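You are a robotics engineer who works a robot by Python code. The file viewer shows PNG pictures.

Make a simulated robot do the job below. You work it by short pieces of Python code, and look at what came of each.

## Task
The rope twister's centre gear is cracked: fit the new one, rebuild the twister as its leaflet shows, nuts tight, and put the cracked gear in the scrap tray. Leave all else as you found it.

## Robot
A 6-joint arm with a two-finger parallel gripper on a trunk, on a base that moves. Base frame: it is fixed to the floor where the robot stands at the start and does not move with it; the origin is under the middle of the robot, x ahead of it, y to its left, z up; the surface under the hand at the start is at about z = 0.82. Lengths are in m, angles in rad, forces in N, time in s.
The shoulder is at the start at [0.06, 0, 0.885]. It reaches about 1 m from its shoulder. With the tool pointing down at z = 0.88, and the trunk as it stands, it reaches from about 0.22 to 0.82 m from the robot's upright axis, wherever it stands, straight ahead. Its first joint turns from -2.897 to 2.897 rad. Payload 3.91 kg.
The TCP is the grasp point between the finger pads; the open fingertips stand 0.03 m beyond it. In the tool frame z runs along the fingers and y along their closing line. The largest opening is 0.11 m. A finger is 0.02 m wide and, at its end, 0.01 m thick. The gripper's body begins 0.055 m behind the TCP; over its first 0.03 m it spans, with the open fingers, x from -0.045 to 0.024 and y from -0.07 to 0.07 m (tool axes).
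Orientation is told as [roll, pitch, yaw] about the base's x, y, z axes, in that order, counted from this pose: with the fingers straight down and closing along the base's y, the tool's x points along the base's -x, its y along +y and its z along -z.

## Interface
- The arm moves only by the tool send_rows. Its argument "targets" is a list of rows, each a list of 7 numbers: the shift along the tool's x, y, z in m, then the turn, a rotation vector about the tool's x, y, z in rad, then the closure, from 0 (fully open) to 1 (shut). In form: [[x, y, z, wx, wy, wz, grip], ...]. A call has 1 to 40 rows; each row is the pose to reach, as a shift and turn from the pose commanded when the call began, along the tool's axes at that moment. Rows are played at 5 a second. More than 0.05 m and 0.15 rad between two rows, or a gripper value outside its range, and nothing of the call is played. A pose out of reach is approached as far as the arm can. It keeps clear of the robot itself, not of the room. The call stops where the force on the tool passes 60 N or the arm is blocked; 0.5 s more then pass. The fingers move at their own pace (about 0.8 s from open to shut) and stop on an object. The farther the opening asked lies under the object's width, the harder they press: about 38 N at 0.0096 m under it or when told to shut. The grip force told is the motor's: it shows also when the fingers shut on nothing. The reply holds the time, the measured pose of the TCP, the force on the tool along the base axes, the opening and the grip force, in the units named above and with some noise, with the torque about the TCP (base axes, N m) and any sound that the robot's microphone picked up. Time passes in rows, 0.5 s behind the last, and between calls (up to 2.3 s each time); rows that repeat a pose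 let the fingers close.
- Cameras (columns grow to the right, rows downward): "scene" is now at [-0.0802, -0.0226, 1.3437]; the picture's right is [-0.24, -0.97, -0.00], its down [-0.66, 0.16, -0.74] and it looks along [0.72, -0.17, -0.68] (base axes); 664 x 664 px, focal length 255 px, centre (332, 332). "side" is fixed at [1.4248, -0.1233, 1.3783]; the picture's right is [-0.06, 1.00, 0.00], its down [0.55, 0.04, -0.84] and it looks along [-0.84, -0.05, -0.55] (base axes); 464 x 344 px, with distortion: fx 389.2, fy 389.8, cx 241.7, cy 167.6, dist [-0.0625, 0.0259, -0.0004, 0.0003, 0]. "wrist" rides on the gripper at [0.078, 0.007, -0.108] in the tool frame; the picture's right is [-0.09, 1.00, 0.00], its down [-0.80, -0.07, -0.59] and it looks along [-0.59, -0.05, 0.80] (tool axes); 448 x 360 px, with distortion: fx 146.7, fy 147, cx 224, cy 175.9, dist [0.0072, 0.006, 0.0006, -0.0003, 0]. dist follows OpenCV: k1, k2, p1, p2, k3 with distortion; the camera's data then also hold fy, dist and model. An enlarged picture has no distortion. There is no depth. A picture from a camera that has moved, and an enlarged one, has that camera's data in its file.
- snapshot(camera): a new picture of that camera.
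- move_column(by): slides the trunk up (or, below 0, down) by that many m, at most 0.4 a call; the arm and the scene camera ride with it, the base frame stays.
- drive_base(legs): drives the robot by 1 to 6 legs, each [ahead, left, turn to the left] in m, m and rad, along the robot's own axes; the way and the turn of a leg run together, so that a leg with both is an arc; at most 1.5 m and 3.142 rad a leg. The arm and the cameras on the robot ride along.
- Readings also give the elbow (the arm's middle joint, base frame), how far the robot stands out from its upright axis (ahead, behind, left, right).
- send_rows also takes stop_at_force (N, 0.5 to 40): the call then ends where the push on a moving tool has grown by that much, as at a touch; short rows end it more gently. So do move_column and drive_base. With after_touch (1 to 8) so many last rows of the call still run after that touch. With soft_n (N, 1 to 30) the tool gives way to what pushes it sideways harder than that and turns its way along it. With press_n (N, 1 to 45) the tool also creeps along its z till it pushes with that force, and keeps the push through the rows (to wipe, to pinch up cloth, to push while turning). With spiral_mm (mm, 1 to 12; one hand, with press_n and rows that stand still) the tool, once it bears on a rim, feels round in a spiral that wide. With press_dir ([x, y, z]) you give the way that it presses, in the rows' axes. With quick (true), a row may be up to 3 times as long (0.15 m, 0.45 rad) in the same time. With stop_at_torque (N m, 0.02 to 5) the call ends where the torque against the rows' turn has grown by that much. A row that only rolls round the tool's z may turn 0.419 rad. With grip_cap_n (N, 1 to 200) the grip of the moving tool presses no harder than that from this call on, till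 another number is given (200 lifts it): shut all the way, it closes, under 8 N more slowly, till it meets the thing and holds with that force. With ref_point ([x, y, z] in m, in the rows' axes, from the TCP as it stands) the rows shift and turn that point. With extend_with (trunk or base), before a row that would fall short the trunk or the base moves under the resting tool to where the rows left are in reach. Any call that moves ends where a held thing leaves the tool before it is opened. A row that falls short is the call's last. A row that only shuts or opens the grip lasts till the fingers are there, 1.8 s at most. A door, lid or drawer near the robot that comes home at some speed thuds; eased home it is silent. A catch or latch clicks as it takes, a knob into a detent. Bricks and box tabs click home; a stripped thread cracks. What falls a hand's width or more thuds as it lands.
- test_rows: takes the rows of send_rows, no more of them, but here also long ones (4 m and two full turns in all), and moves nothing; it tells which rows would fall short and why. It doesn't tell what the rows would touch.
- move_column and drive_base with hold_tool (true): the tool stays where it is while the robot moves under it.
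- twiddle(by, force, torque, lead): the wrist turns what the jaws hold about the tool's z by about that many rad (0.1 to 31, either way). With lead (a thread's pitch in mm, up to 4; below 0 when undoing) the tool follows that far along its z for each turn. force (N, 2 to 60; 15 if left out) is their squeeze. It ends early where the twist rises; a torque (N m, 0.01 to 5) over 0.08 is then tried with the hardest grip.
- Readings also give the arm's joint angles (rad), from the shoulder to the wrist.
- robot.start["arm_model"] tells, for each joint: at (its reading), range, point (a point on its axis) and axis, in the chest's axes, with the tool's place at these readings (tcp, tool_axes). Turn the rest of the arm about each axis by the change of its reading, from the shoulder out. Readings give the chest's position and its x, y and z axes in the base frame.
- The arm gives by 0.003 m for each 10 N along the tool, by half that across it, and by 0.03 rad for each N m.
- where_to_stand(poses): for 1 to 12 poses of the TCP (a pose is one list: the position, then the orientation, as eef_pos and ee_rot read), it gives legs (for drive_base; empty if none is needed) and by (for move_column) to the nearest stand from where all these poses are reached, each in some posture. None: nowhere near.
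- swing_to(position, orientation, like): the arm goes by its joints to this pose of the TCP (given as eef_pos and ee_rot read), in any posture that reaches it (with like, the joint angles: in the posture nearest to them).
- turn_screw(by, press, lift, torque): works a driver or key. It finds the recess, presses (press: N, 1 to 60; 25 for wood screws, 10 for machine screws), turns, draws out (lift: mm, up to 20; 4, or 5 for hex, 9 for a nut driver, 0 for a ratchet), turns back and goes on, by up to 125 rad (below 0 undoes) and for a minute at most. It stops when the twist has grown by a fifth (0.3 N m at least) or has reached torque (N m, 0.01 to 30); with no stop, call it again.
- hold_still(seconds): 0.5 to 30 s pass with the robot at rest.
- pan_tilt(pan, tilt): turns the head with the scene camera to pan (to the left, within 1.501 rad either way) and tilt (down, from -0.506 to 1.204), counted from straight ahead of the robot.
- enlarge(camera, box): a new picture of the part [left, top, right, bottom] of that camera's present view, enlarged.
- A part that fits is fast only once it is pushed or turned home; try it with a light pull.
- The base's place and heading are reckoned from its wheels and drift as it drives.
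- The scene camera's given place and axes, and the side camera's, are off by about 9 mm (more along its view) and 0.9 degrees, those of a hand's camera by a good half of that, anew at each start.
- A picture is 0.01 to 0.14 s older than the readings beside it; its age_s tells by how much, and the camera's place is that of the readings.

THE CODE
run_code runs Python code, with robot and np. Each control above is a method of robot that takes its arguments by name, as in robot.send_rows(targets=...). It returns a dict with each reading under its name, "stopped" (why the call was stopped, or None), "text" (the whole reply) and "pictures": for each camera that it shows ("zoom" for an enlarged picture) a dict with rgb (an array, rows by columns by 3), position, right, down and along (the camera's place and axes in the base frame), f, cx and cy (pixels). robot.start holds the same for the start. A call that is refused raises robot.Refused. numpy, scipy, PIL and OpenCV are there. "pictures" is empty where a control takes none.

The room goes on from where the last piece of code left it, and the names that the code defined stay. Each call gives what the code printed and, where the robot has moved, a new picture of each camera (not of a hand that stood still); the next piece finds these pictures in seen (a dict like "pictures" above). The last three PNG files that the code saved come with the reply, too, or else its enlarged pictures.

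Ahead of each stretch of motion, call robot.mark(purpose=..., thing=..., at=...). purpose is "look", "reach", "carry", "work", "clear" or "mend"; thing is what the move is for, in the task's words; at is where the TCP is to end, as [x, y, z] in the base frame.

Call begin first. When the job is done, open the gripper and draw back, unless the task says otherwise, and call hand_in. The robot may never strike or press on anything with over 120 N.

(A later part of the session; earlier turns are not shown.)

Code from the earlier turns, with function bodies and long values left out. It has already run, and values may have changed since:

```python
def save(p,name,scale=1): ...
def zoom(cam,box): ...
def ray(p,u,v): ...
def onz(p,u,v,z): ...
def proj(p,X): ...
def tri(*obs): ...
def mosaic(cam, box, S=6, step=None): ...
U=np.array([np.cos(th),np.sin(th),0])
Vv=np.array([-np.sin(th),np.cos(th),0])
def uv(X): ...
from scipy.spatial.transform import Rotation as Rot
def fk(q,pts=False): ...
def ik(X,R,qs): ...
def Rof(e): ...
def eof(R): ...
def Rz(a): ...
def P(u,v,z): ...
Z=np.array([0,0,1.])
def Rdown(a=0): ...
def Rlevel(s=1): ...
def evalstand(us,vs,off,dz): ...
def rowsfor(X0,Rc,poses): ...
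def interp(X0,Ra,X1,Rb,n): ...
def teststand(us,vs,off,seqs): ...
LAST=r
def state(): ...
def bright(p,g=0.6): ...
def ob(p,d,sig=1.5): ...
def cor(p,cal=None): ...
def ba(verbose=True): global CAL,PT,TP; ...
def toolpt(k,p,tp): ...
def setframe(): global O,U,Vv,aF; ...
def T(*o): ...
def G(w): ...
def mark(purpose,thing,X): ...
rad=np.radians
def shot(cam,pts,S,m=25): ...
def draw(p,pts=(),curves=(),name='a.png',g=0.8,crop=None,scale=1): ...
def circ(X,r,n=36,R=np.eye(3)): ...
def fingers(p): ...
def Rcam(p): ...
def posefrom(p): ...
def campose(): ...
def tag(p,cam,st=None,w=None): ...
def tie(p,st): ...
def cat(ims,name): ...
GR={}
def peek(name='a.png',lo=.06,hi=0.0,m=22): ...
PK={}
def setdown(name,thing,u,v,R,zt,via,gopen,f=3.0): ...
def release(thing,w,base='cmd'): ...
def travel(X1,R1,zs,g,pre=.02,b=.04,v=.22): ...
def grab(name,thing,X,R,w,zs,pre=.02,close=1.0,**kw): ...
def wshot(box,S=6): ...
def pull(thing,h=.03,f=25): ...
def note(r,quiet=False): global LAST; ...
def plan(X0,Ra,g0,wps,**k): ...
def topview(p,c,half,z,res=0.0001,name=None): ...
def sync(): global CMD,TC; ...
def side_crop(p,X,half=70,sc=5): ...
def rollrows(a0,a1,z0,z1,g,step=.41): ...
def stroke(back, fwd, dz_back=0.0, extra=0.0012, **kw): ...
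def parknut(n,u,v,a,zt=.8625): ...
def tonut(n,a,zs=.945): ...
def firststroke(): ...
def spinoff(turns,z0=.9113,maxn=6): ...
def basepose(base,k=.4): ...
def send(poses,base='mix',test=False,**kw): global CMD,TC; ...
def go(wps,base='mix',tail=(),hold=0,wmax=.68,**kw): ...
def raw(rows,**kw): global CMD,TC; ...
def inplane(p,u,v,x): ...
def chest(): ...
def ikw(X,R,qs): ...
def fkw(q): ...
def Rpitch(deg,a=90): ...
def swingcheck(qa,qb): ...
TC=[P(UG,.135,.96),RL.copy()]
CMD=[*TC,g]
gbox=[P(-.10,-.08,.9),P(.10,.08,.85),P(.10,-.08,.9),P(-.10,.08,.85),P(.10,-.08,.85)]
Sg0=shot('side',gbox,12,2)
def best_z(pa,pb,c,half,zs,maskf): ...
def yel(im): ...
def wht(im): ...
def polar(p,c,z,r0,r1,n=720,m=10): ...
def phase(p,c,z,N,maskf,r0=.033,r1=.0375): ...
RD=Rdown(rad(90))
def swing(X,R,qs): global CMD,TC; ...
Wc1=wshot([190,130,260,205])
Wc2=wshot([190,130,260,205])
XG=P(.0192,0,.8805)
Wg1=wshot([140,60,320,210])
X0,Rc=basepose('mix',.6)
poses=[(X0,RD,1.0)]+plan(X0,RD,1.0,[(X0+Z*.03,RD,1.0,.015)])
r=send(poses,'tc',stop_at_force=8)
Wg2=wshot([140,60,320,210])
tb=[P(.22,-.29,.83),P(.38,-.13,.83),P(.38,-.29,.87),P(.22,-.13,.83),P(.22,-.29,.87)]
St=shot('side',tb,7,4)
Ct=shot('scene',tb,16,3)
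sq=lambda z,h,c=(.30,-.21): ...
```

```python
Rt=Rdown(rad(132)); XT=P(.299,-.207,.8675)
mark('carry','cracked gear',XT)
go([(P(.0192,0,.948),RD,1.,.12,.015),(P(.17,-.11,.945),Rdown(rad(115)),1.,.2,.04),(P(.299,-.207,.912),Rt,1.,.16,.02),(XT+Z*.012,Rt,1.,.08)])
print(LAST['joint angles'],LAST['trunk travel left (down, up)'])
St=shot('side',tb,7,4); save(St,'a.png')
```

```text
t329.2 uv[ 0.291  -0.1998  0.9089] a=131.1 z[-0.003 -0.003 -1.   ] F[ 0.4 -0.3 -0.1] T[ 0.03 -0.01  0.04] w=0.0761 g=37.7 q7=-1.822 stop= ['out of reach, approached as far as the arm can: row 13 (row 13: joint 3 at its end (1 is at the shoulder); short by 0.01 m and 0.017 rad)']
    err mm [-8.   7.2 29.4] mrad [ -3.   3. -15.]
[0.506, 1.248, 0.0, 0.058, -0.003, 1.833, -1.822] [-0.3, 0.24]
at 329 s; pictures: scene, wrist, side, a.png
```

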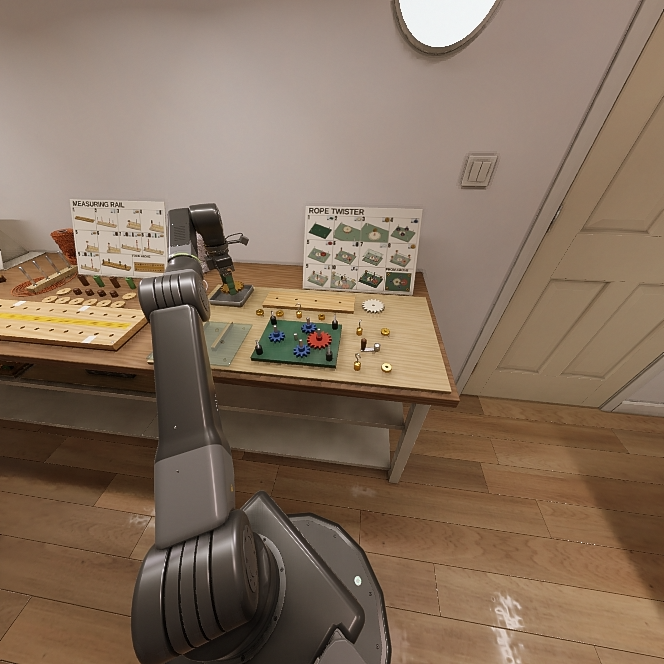

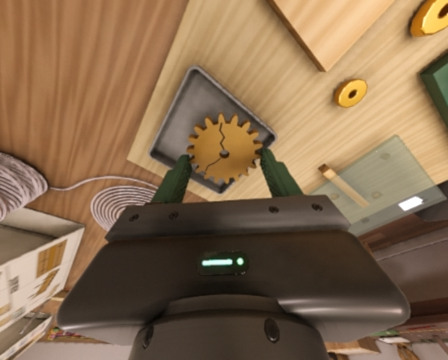

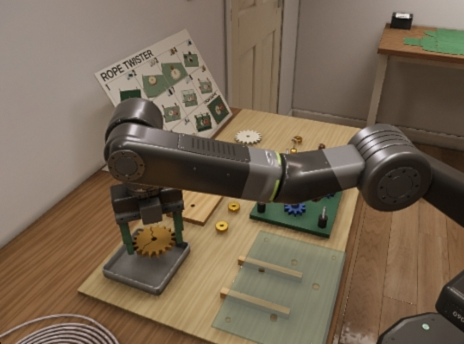

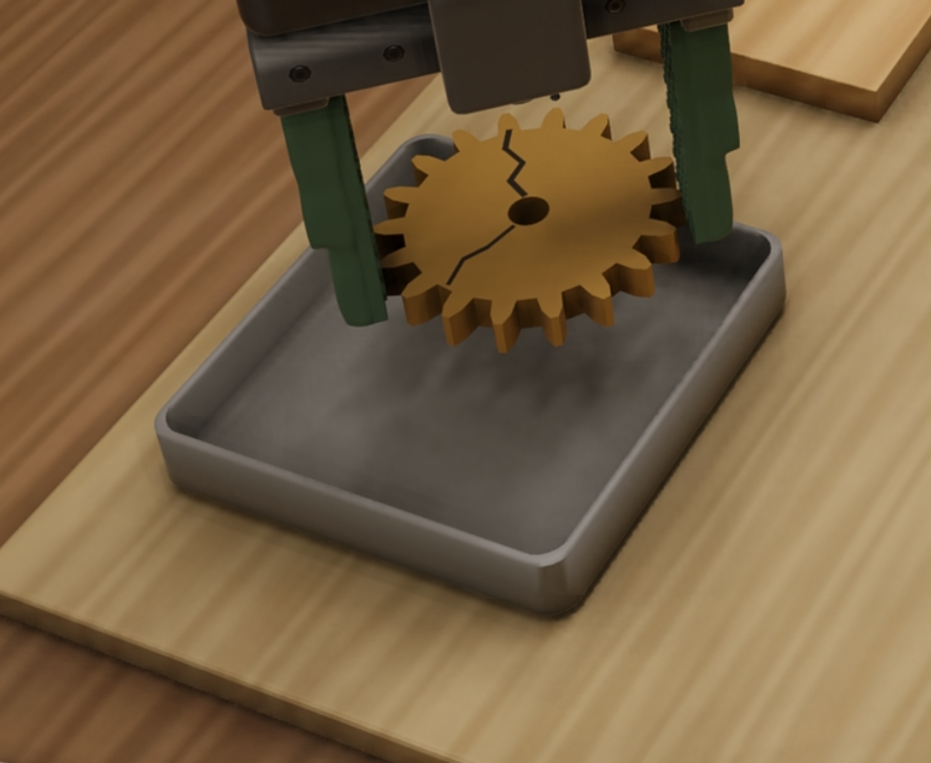

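```python
TC=list(state()); CMD=[*TC,1.0]
rad_dir=(P(.299,-.207,0)-P(.0097,.5039,0)); rad_dir/=np.linalg.norm(rad_dir)
Rtl=Rot.from_rotvec(np.cross(rad_dir,Z)*rad(3.2)).as_matrix()@Rt; print(Rtl[:,2]@rad_dir)
mark('carry','cracked gear',XT)
r=go([(P(.298,-.206,.893),Rtl,1.,.05)],base='meas')
if np.linalg.norm(state()[0]-TC[0])<.004:
    r=go([(P(.298,-.206,.864),Rtl,1.,.025)],stop_at_force=3)
St=shot('side',tb,7,4); save(St,'a.png')
```

```text
0.055821504993163795
t330.3 uv[ 0.2966 -0.2061  0.8918] a=132.0 z[ 0.025 -0.052 -0.998] F[-0.2 -0.4 -1.2] T[-0.01 -0.   -0.01] w=0.0761 g=36.6 q7=-1.833 stop= []
    err mm [-1.4 -0.1 -1.2] mrad [ 0. -4.  0.]
t332.1 uv[ 0.2981 -0.2065  0.8718] a=132.0 z[ 0.022 -0.05  -0.999] F[-0.7  0.1  0.8] T[0.05 0.06 0.01] w=0.0761 g=36.9 q7=-1.833 stop=stopped in row 6: the force on the tool changed by as much as was asked; the commanded pos []
    err mm [ 0.3 -0.5  0. ] mrad [ 2. -1.  0.]
at 332 s; pictures: scene, wrist, side, a.png
```

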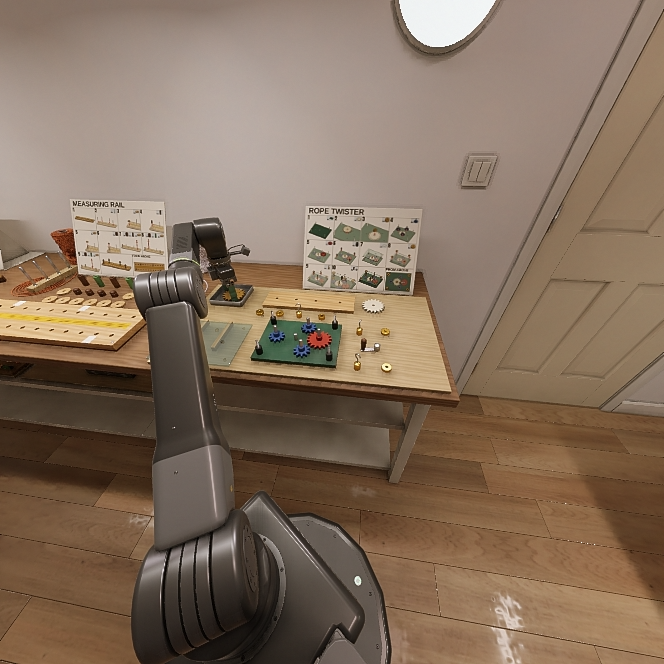

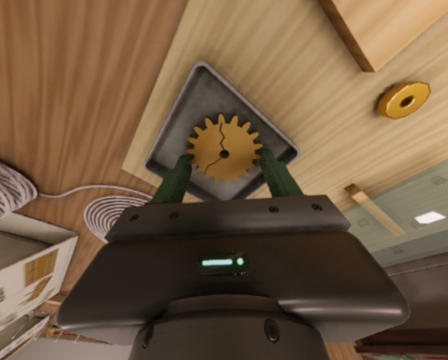

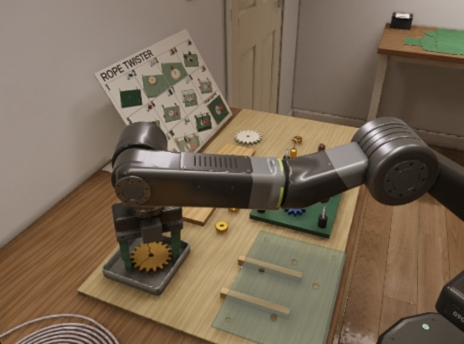

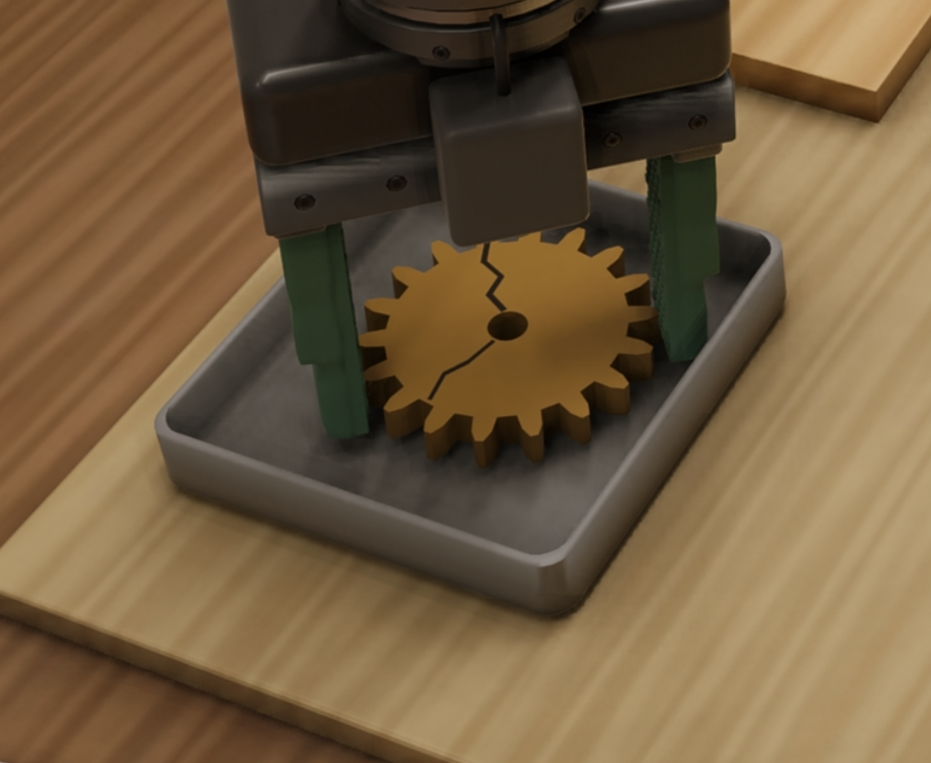

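```python
release('cracked gear',.089)
XN=P(-.2086+.0093,-.2085,.8650)
mark('reach','new gear',XN)
wps=[(P(.296,-.203,.899),Rtl,CMD[2],.08,.008),(P(.20,-.19,.93),Rdown(rad(120)),CMD[2],.2,.04),(P(-.18,-.2,.925),RD,CMD[2],.22,.03),(XN+Z*.017,RD,CMD[2],.10)]
go(wps,test=True)
go(wps)
Wn0=wshot([140,60,320,210]); save(Wn0,'a.png')
def holefit(p,guess,dark):
    u,v=guess; a=p['rgb'][int(v-45):int(v+45),int(u-45):int(u+45)].astype(float).mean(2); m=a<dark
    from scipy import ndimage as ni
    l,n=ni.label(m); k=l[45,45] or np.bincount(l[l>0]).argmax(); yy,xx=np.nonzero(ni.binary_fill_holes(l==k)); return xx.mean()+int(u-45),yy.mean()+int(v-45),np.sqrt(len(xx)/np.pi)
g=proj(cor(Wn0),P(-.2086,-.2085,.8428)); print(g); h=holefit(Wn0,g,150); print(h)
Xh=onz(cor(Wn0),h[0],h[1],.8428); print(uv(Xh),Wn0['st'][1].T@(Xh-Wn0['st'][0]),uv(Wn0['st'][0]))
Xo=onz(cor(Wg1),506,564,.8591); print('old',uv(Xo),Wg1['st'][1].T@(Xo-Wg1['st'][0]),uv(Wg1['st'][0]))
print(phase(Wn0,uv(Xh)[:2],.8428,18,wht))
```

```text
t332.9 uv[ 0.2985 -0.2061  0.8717] a=132.0 z[ 0.024 -0.049 -0.999] F[0.2 0.3 0.2] T[-0.04  0.01  0.  ] w=0.0889 g=0.1 q7=-1.831 stop= ['mean force: [0.03, -0.01, 0.61]']
    err mm [ 0.6 -0.  -0.1] mrad [ 3. -3.  0.]
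17 every row is in reach
t337.2 uv[-0.1981 -0.2073  0.8815] a=90.3 z[ 0.009  0.003 -1.   ] F[ 1.   0.3 -0.5] T[-0.03 -0.02  0.  ] w=0.0889 g=0.1 q7=-1.77 stop= []
    err mm [ 1.2  1.2 -0.5] mrad [ 3. -9.  5.]
[501.0333 519.0697]
(np.float64(492.1671446128636), np.float64(513.7984432609586), np.float64(27.87461985704259))
[-0.2098 -0.2101  0.8428] [ 0.0125 -0.0022  0.0384] [-0.1975 -0.2078  0.8813]
old [ 0.0099 -0.0005  0.8591] [0.0106 0.0001 0.0218] [ 0.0205 -0.0006  0.8809]
(-1.72, np.float64(0.009))
at 337 s; pictures: scene, wrist, side, a.png
```

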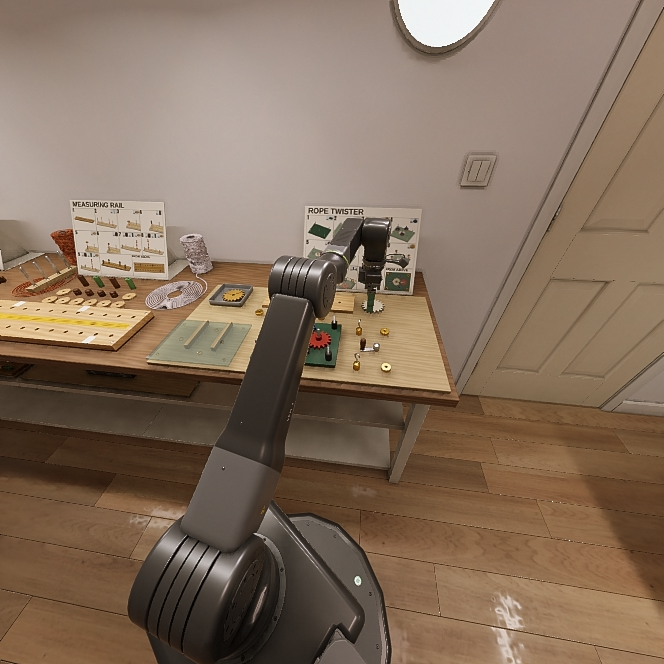

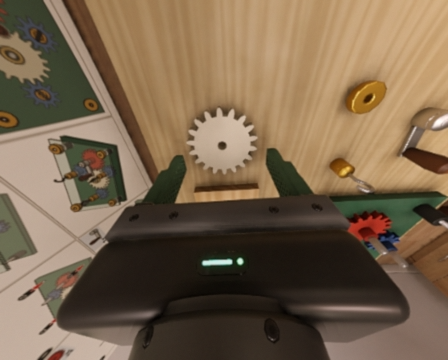

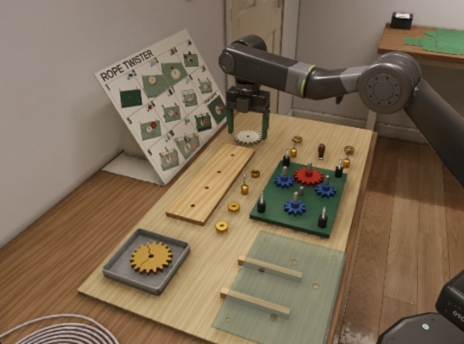

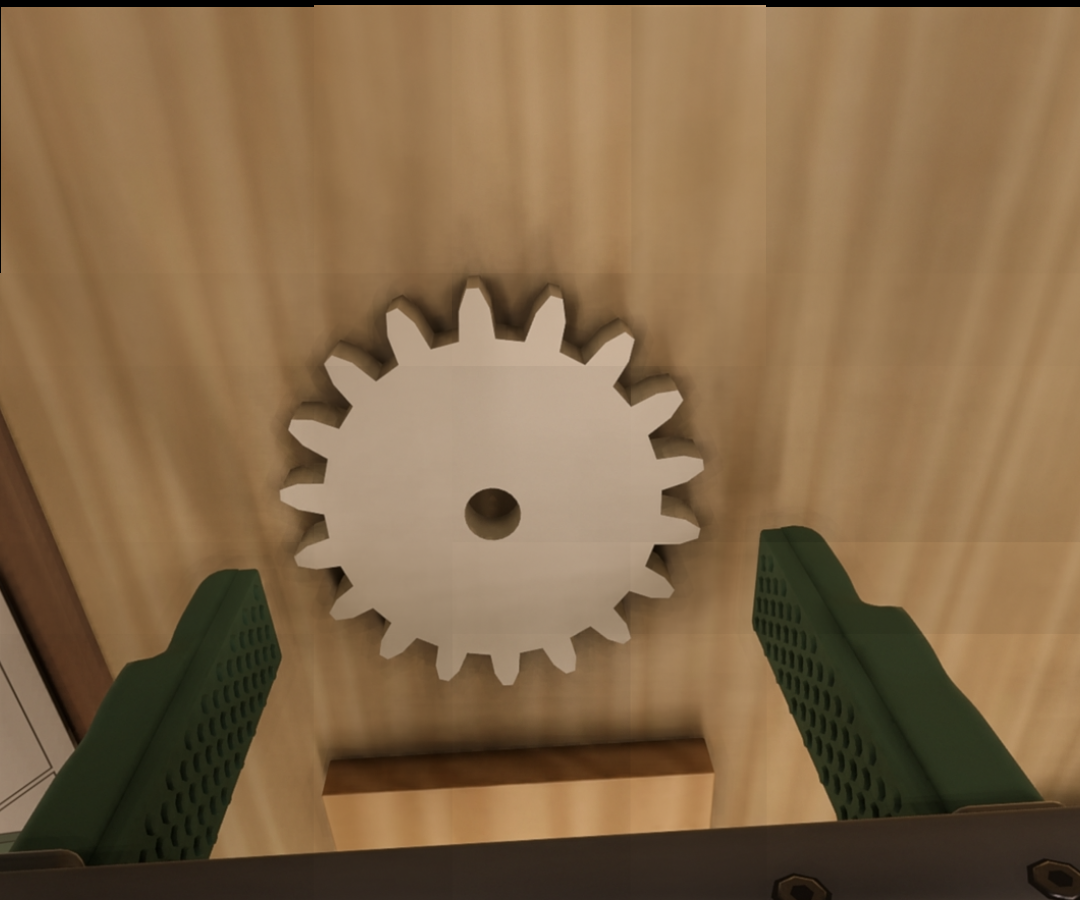

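```python
XN=P(-.1999,-.2097,.8652)
r=go([(XN,RD,CMD[2],.025)],stop_at_force=5)
r=send([(TC[0],TC[1],1.0)]*2,'tc')
GR['new']=(state(),list(TC))
Wn1=wshot([140,60,320,210])
ov=(Wn1['rgb'].astype(float)*.5+Wg2['rgb']*.5).astype(np.uint8); save(ov,'a.png')
print(holefit(Wn1,(506,564),120),holefit(Wg2,(506,564),70))
```

```text
t338.5 uv[-0.2008 -0.2102  0.862 ] a=89.7 z[-0.001 -0.006 -1.   ] F[ 0.1 -0.6 -0.3] T[ 0.01 -0.01 -0.03] w=0.0889 g=0.2 q7=-1.761 stop= []
    err mm [-0.9 -0.5 -3.2] mrad [-6.  1. -5.]
t339.9 uv[-0.2008 -0.2102  0.8642] a=89.7 z[-0.001 -0.004 -1.   ] F[-0.6  0.1 -0.4] T[-0.02  0.    0.  ] w=0.0761 g=38.1 q7=-1.763 stop= ['mean force: [0.09, -0.12, 0.2]']
    err mm [-0.9 -0.5 -1. ] mrad [-4.  1. -5.]
(np.float64(504.7907669396873), np.float64(559.168652271035), np.float64(29.2400470979385)) (np.float64(504.9233284883721), np.float64(561.4582122093024), np.float64(29.597108081327676))
at 340 s; pictures: scene, wrist, side, a.png
```

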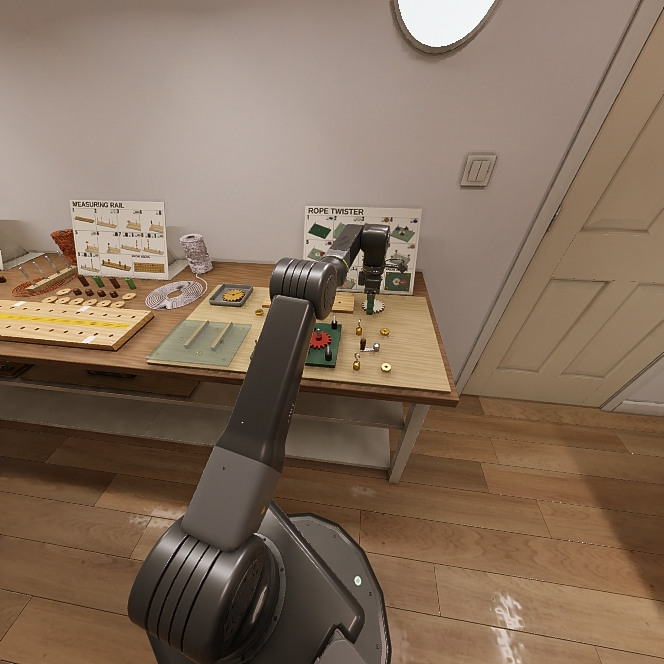

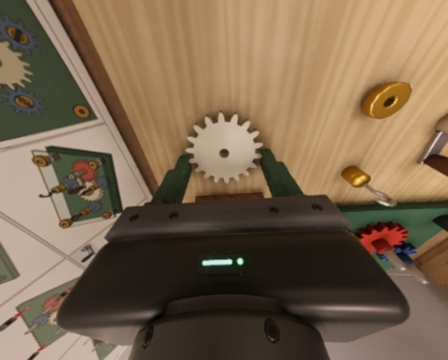

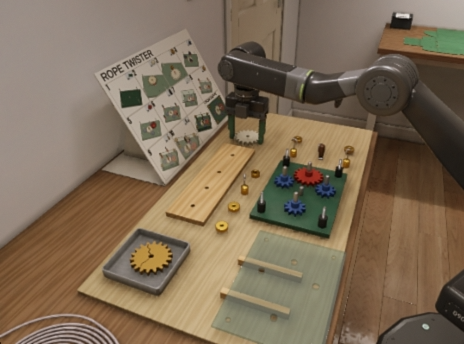

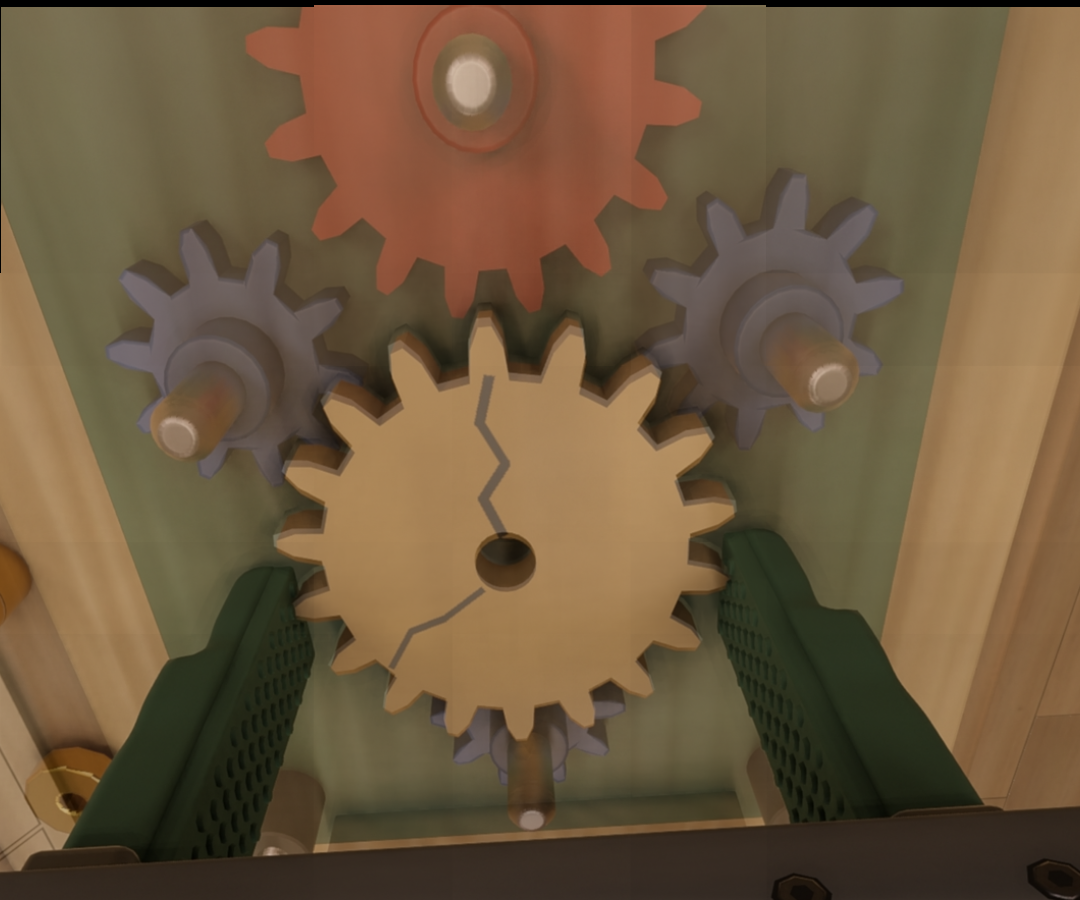

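```python
XS=P(.0205,-.0004,.8806)
mark('carry','new gear',XS)
wps=[(P(-.1999,-.2085,.91),RD,1.,.1,.015),(P(-.16,-.16,.947),RD,1.,.2,.03),(P(.0205,-.0004,.95),RD,1.,.2,.012),(XS+Z*.027,RD,1.,.07)]
go(wps)
Wn2=wshot([140,60,320,210]); save(Wn2,'a.png'); Ca,Sa=peek('b.png',lo=.07,m=28)
print(holefit(Wn2,(506,560),120))
```

```text
t343.4 uv[0.0207 0.0006 0.9048] a=90.2 z[-0.002 -0.003 -1.   ] F[ 0.4  0.2 -0.5] T[ 0.03  0.01 -0.03] w=0.0761 g=37.9 q7=-1.417 stop= []
    err mm [ 0.2  1.  -2.8] mrad [-3.  2.  4.]
(np.float64(504.8059087509349), np.float64(559.1626776364997), np.float64(29.174657421389824))
at 343 s; pictures: scene, wrist, side, a.png, b.png
```

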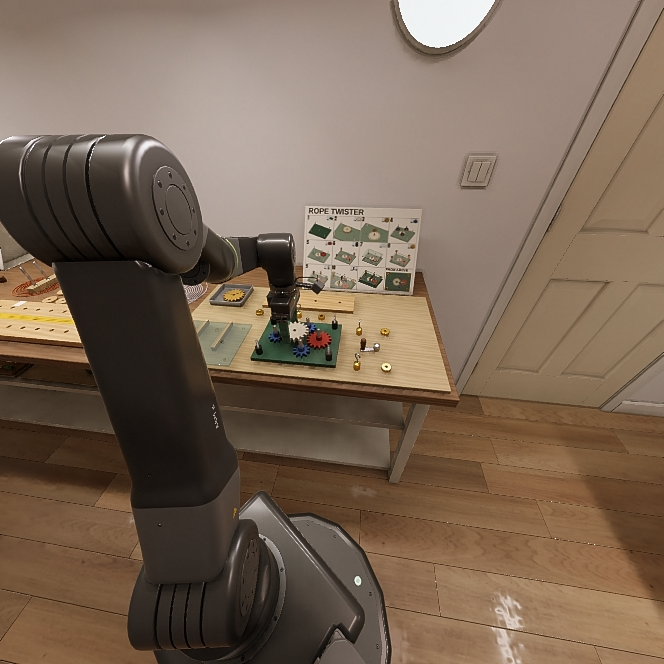

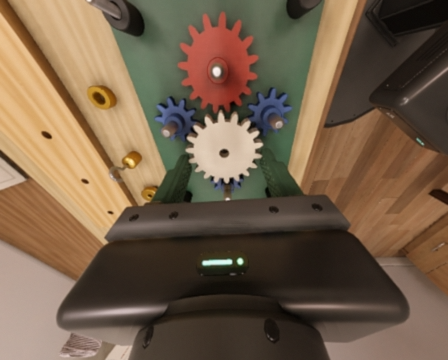

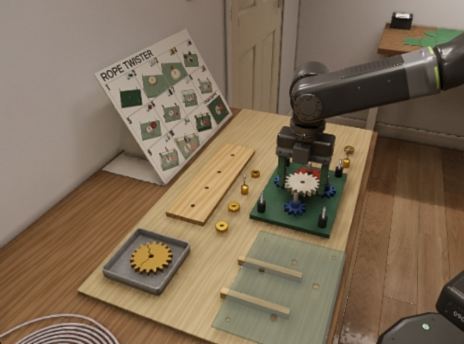

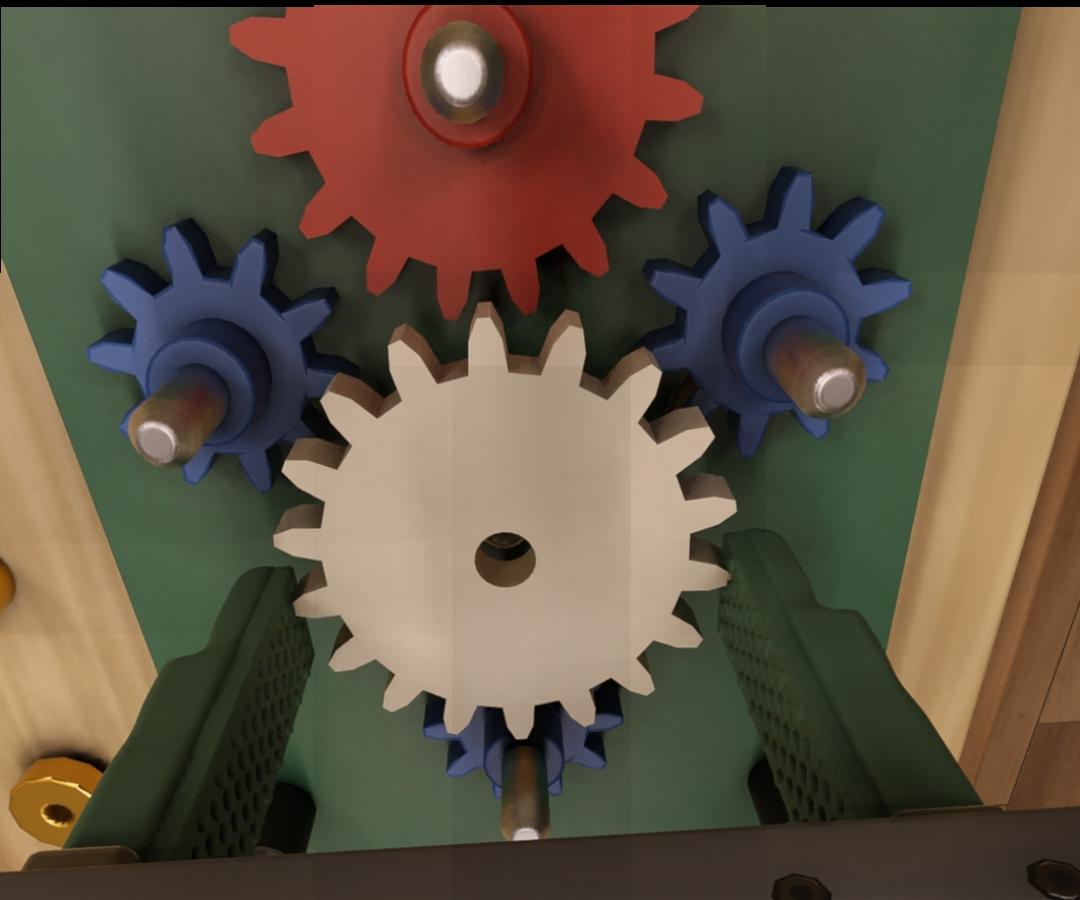

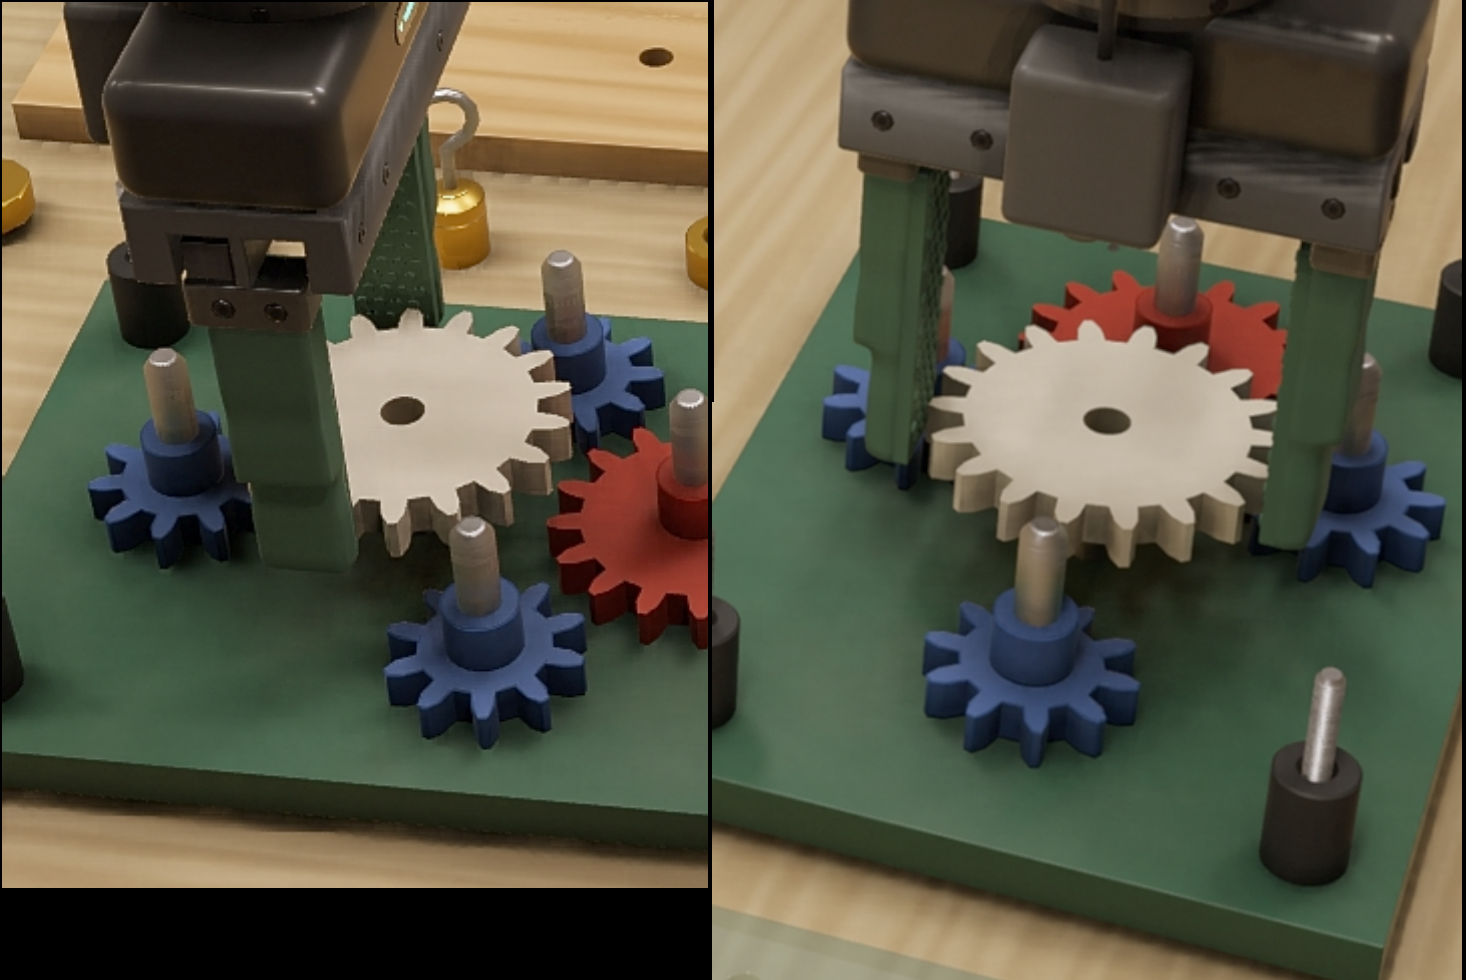

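```python
off=Ca['rgb'].shape[1]+4
Xh,e=T((Ca,402.5,410),(Sa,1107-off,420.5)); print(Xh,e,uv(Ca['st'][0]))
d=np.array([.0102,.0001])-Xh[:2]; print(d)
if np.abs(d).max()<.002:
    cur=uv(state()[0]); tgt=(np.array([cur[0]+d[0],cur[1]+d[1]])+np.array([.0205,-.0004]))/2; print(tgt)
    r=go([(P(*tgt,.902),RD,1.,.01),(P(*tgt,.8785),RD,1.,.012)],stop_at_force=6)
Wn3=wshot([140,60,320,210]); save(Wn3,'a.png'); Ca,Sa=peek('b.png',lo=.05,m=28)
```

```text
[0.0102 0.0005 0.8841] [0.0, 0.0] [0.0231 0.0008 0.9056]
[ 0.     -0.0004]
[ 0.0206 -0.0001]
t346.2 uv[ 0.0223 -0.001   0.8797] a=90.2 z[-0.002 -0.005 -1.   ] F[-0.8  1.1  5.5] T[-0.14  0.03  0.01] w=0.0761 g=37.9 q7=-1.415 stop= []
    err mm [ 1.7 -0.9  1.2] mrad [-5.  2.  4.]
at 346 s; pictures: scene, wrist, side, a.png, b.png
```

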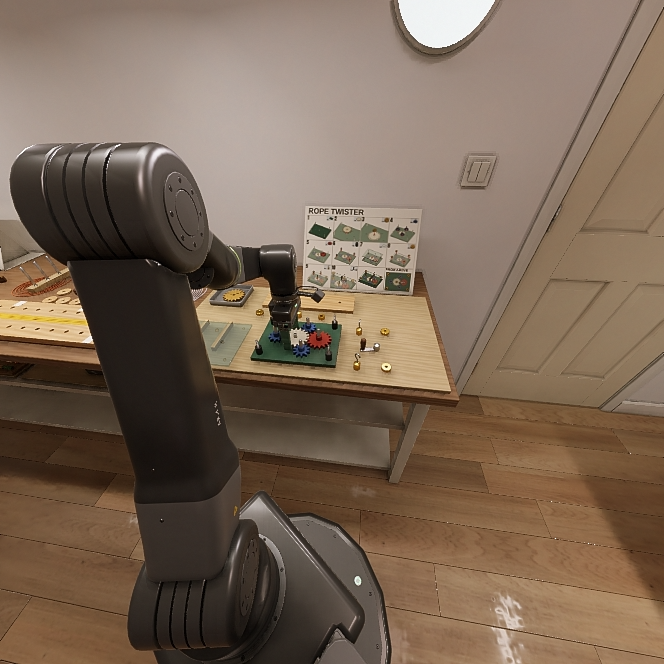

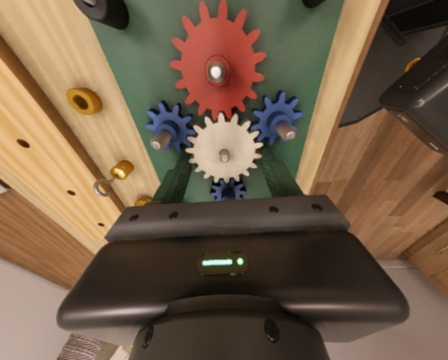

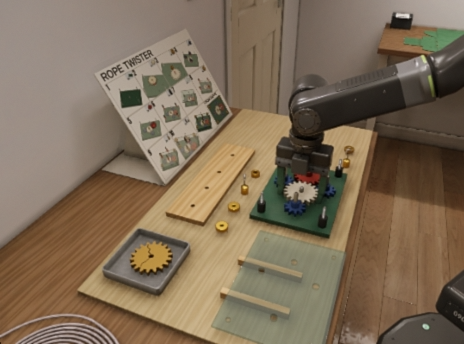

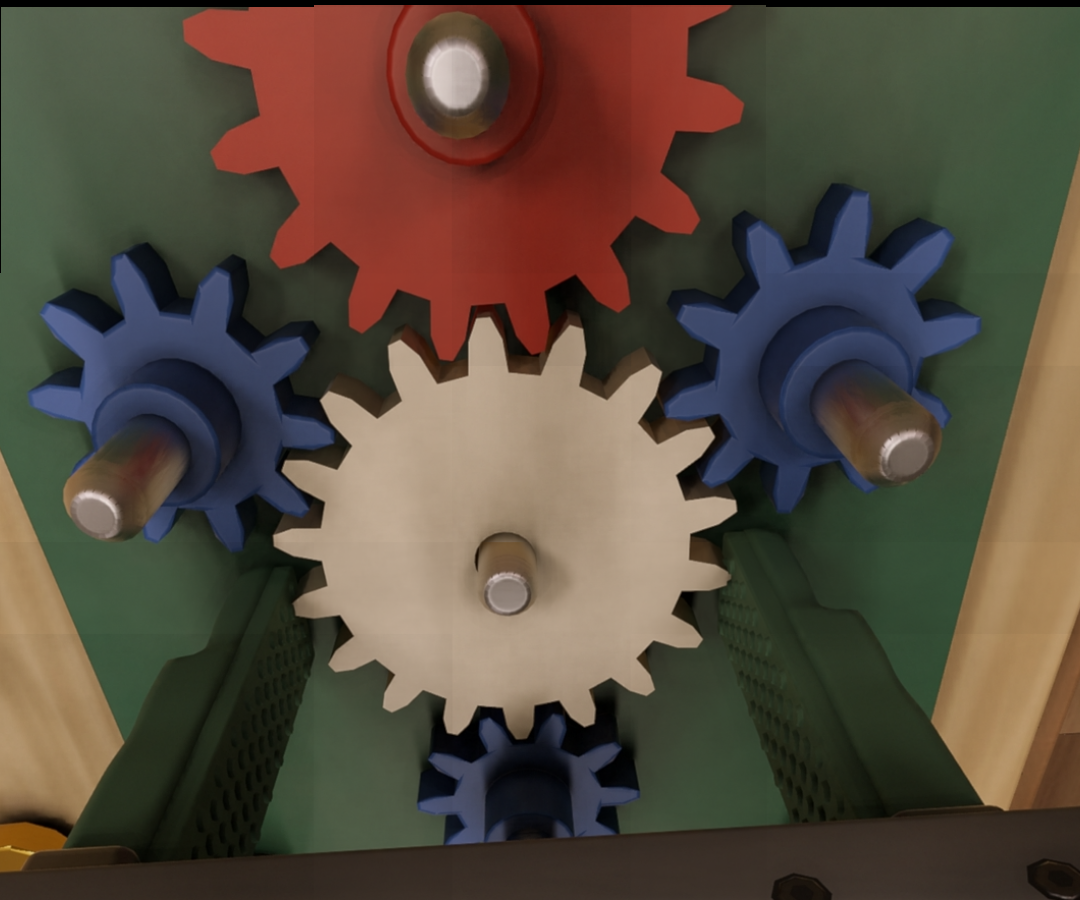

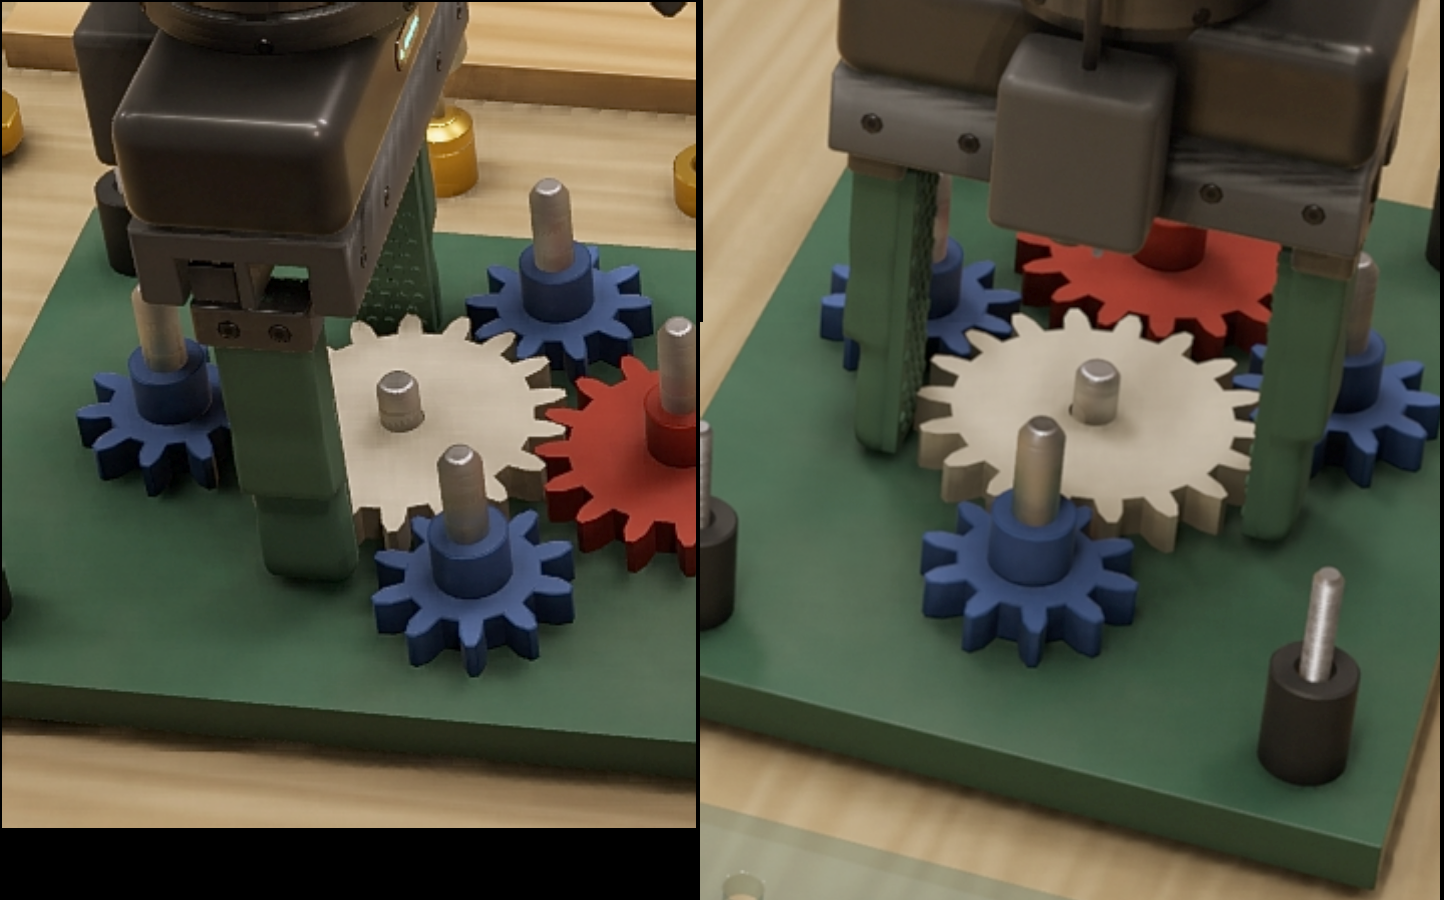

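```python
release('new gear',.09)
Xk=PK['collar'][0].copy(); Xk[2]=.8662
mark('reach','collar',Xk)
X=TC[0]
go([(P(.021,0,.942),RD,CMD[2],.15,.012),(P(-.0453,-.1286,.942),RD,G(.036),.2,.03),(Xk+Z*.018,RD,G(.036),.12)])
Cn=shot('scene',gbox,16,2); Sn=shot('side',gbox,12,2)
go([(Xk,RD,CMD[2],.04)],tail=[1.0],hold=1)
Wc3=wshot([190,130,260,205])
mark('carry','collar',P(.0103,0,.8922))
go([(Xk+Z*.078,RD,1.,.15,.02),(P(.0103,0,.945),RD,1.,.2,.012),(P(.0103,0,.909),RD,1.,.07)])
Wc4=wshot([190,130,260,205]); cat([Wc2,Wc3,Wc4],'a.png'); Ca,Sa=peek('b.png',lo=.06); print(uv(Ca['st'][0]))
```

```text
t347.3 uv[ 0.0212 -0.0016  0.8794] a=90.2 z[-0.002 -0.002 -1.   ] F[-0.2  0.4 -0.4] T[-0.03 -0.02  0.03] w=0.0901 g=0.1 q7=-1.415 stop= ['mean force: [-0.01, 0.36, 0.19]']
    err mm [ 0.6 -1.5  0.9] mrad [-2.  2.  4.]
t349.7 uv[-0.0466 -0.1292  0.8831] a=89.8 z[ 0.     0.002 -1.   ] F[ 0.7 -0.2  0.3] T[ 0.   -0.01 -0.01] w=0.0359 g=0.0 q7=-1.548 stop= []
    err mm [-1.4 -0.6 -1.1] mrad [ 2. -0. -4.]
t351.5 uv[-0.0449 -0.1287  0.8659] a=89.8 z[ 0.002 -0.003 -1.   ] F[0.3 0.2 0. ] T[ 0.01 -0.02  0.  ] w=0.0209 g=38.1 q7=-1.548 stop= ['mean force: [0.15, 0.15, 0.0]']
    err mm [ 0.3 -0.1 -0.3] mrad [-3. -2. -4.]
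t354.0 uv[ 0.0109 -0.0009  0.9082] a=89.9 z[-0.    -0.001 -1.   ] F[ 0.7 -0.4 -1.2] T[0.03 0.02 0.04] w=0.0209 g=37.8 q7=-1.435 stop= []
    err mm [ 0.6 -0.9 -0.8] mrad [-1.  0. -1.]
[ 0.0129 -0.0008  0.9086]
at 354 s; pictures: scene, wrist, side, a.png, b.png
```

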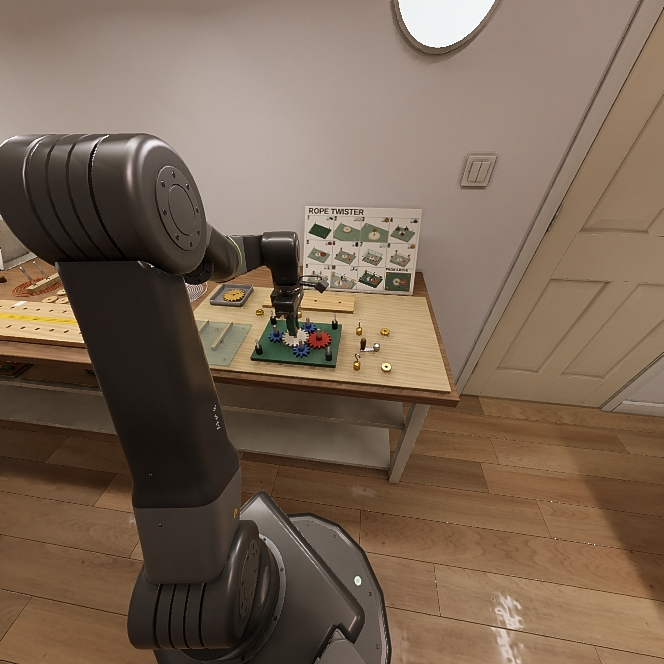

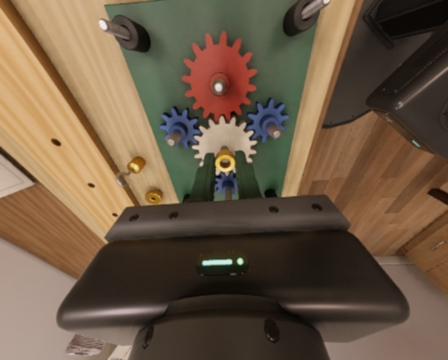

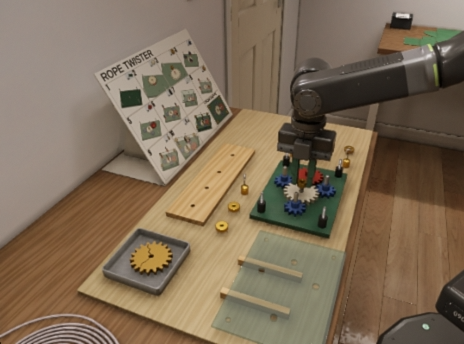

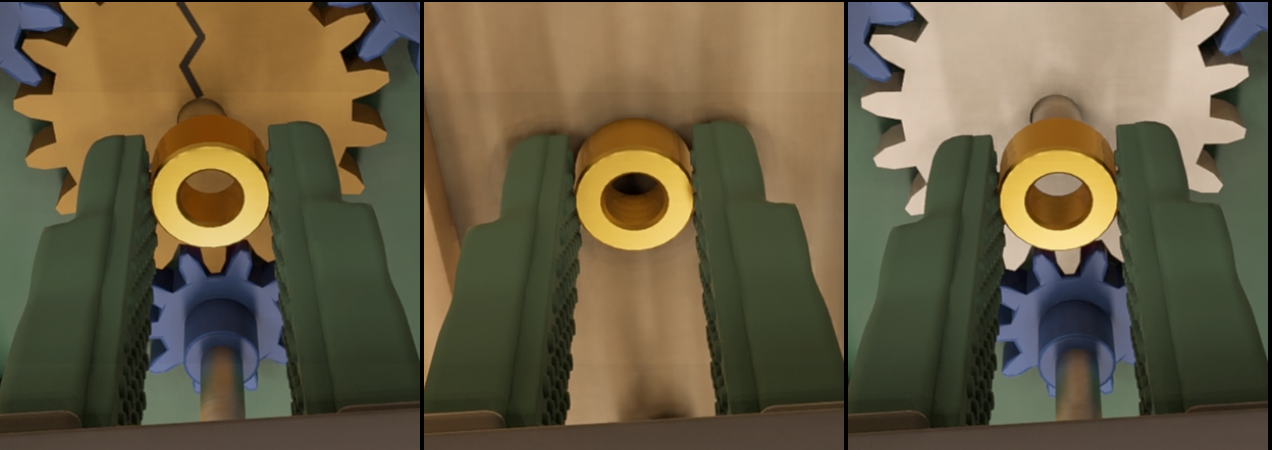

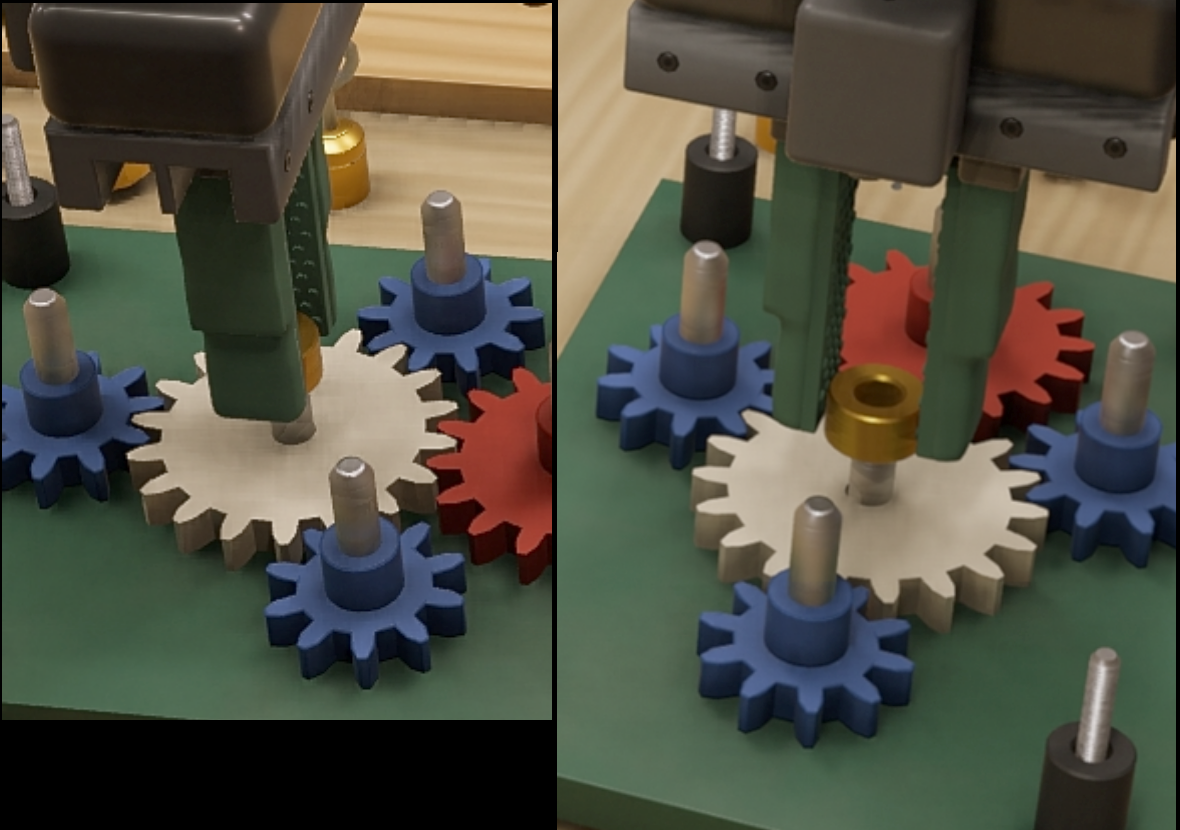

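```python
off=Ca['rgb'].shape[1]+4
Xh,e=T((Wc4,210.5,200),(Sa,876.5-off,389)); print(Xh,e)
print('post in wrist',uv(onz(cor(Wc4),207,119,.8591)), 'old', T((Wc1,210,198),(Sg0,*proj(cor(Sg0),P(.0102,0,.870)))))
d=np.array([.0102,.0001])-Xh[:2]; print(d)
```

```text
[ 0.0124 -0.0005  0.8885] [0.0002, 0.0002]
post in wrist [ 0.0112 -0.0011  0.8591] old (array([0.0107, 0.0003, 0.8704]), [0.0002, 0.0002])
[-0.0022  0.0006]
at 354 s; pictures: none, as the robot has not moved
```

```python
X=TC[0]-U*.0013+Vv*.0005
r=go([(np.array([X[0],X[1],.905]),RD,1.,.01),(np.array([X[0],X[1],.8895]),RD,1.,.012)],base='tc',stop_at_force=5)
Wc5=wshot([190,130,260,205]); cat([Wc1,Wc5],'a.png'); Ca,Sa=peek('b.png',lo=.04); print(uv(Ca['st'][0]),uv(Wc1['st'][0]))
```

```text
t355.7 uv[0.0089 0.001  0.9007] a=89.9 z[ 0.002 -0.004 -1.   ] F[-0.1 -1.2  0.5] T[-0.03 -0.01 -0.03] w=0.0209 g=38.1 q7=-1.44 stop=stopped in row 6: the force on the tool changed by as much as was asked; the commanded pos []
    err mm [-0.8  0.8  0.1] mrad [-4. -2. -1.]
[0.0103 0.001  0.901 ] [0.0109 0.0005 0.8919]
at 356 s; pictures: scene, wrist, side, a.png, b.png
```

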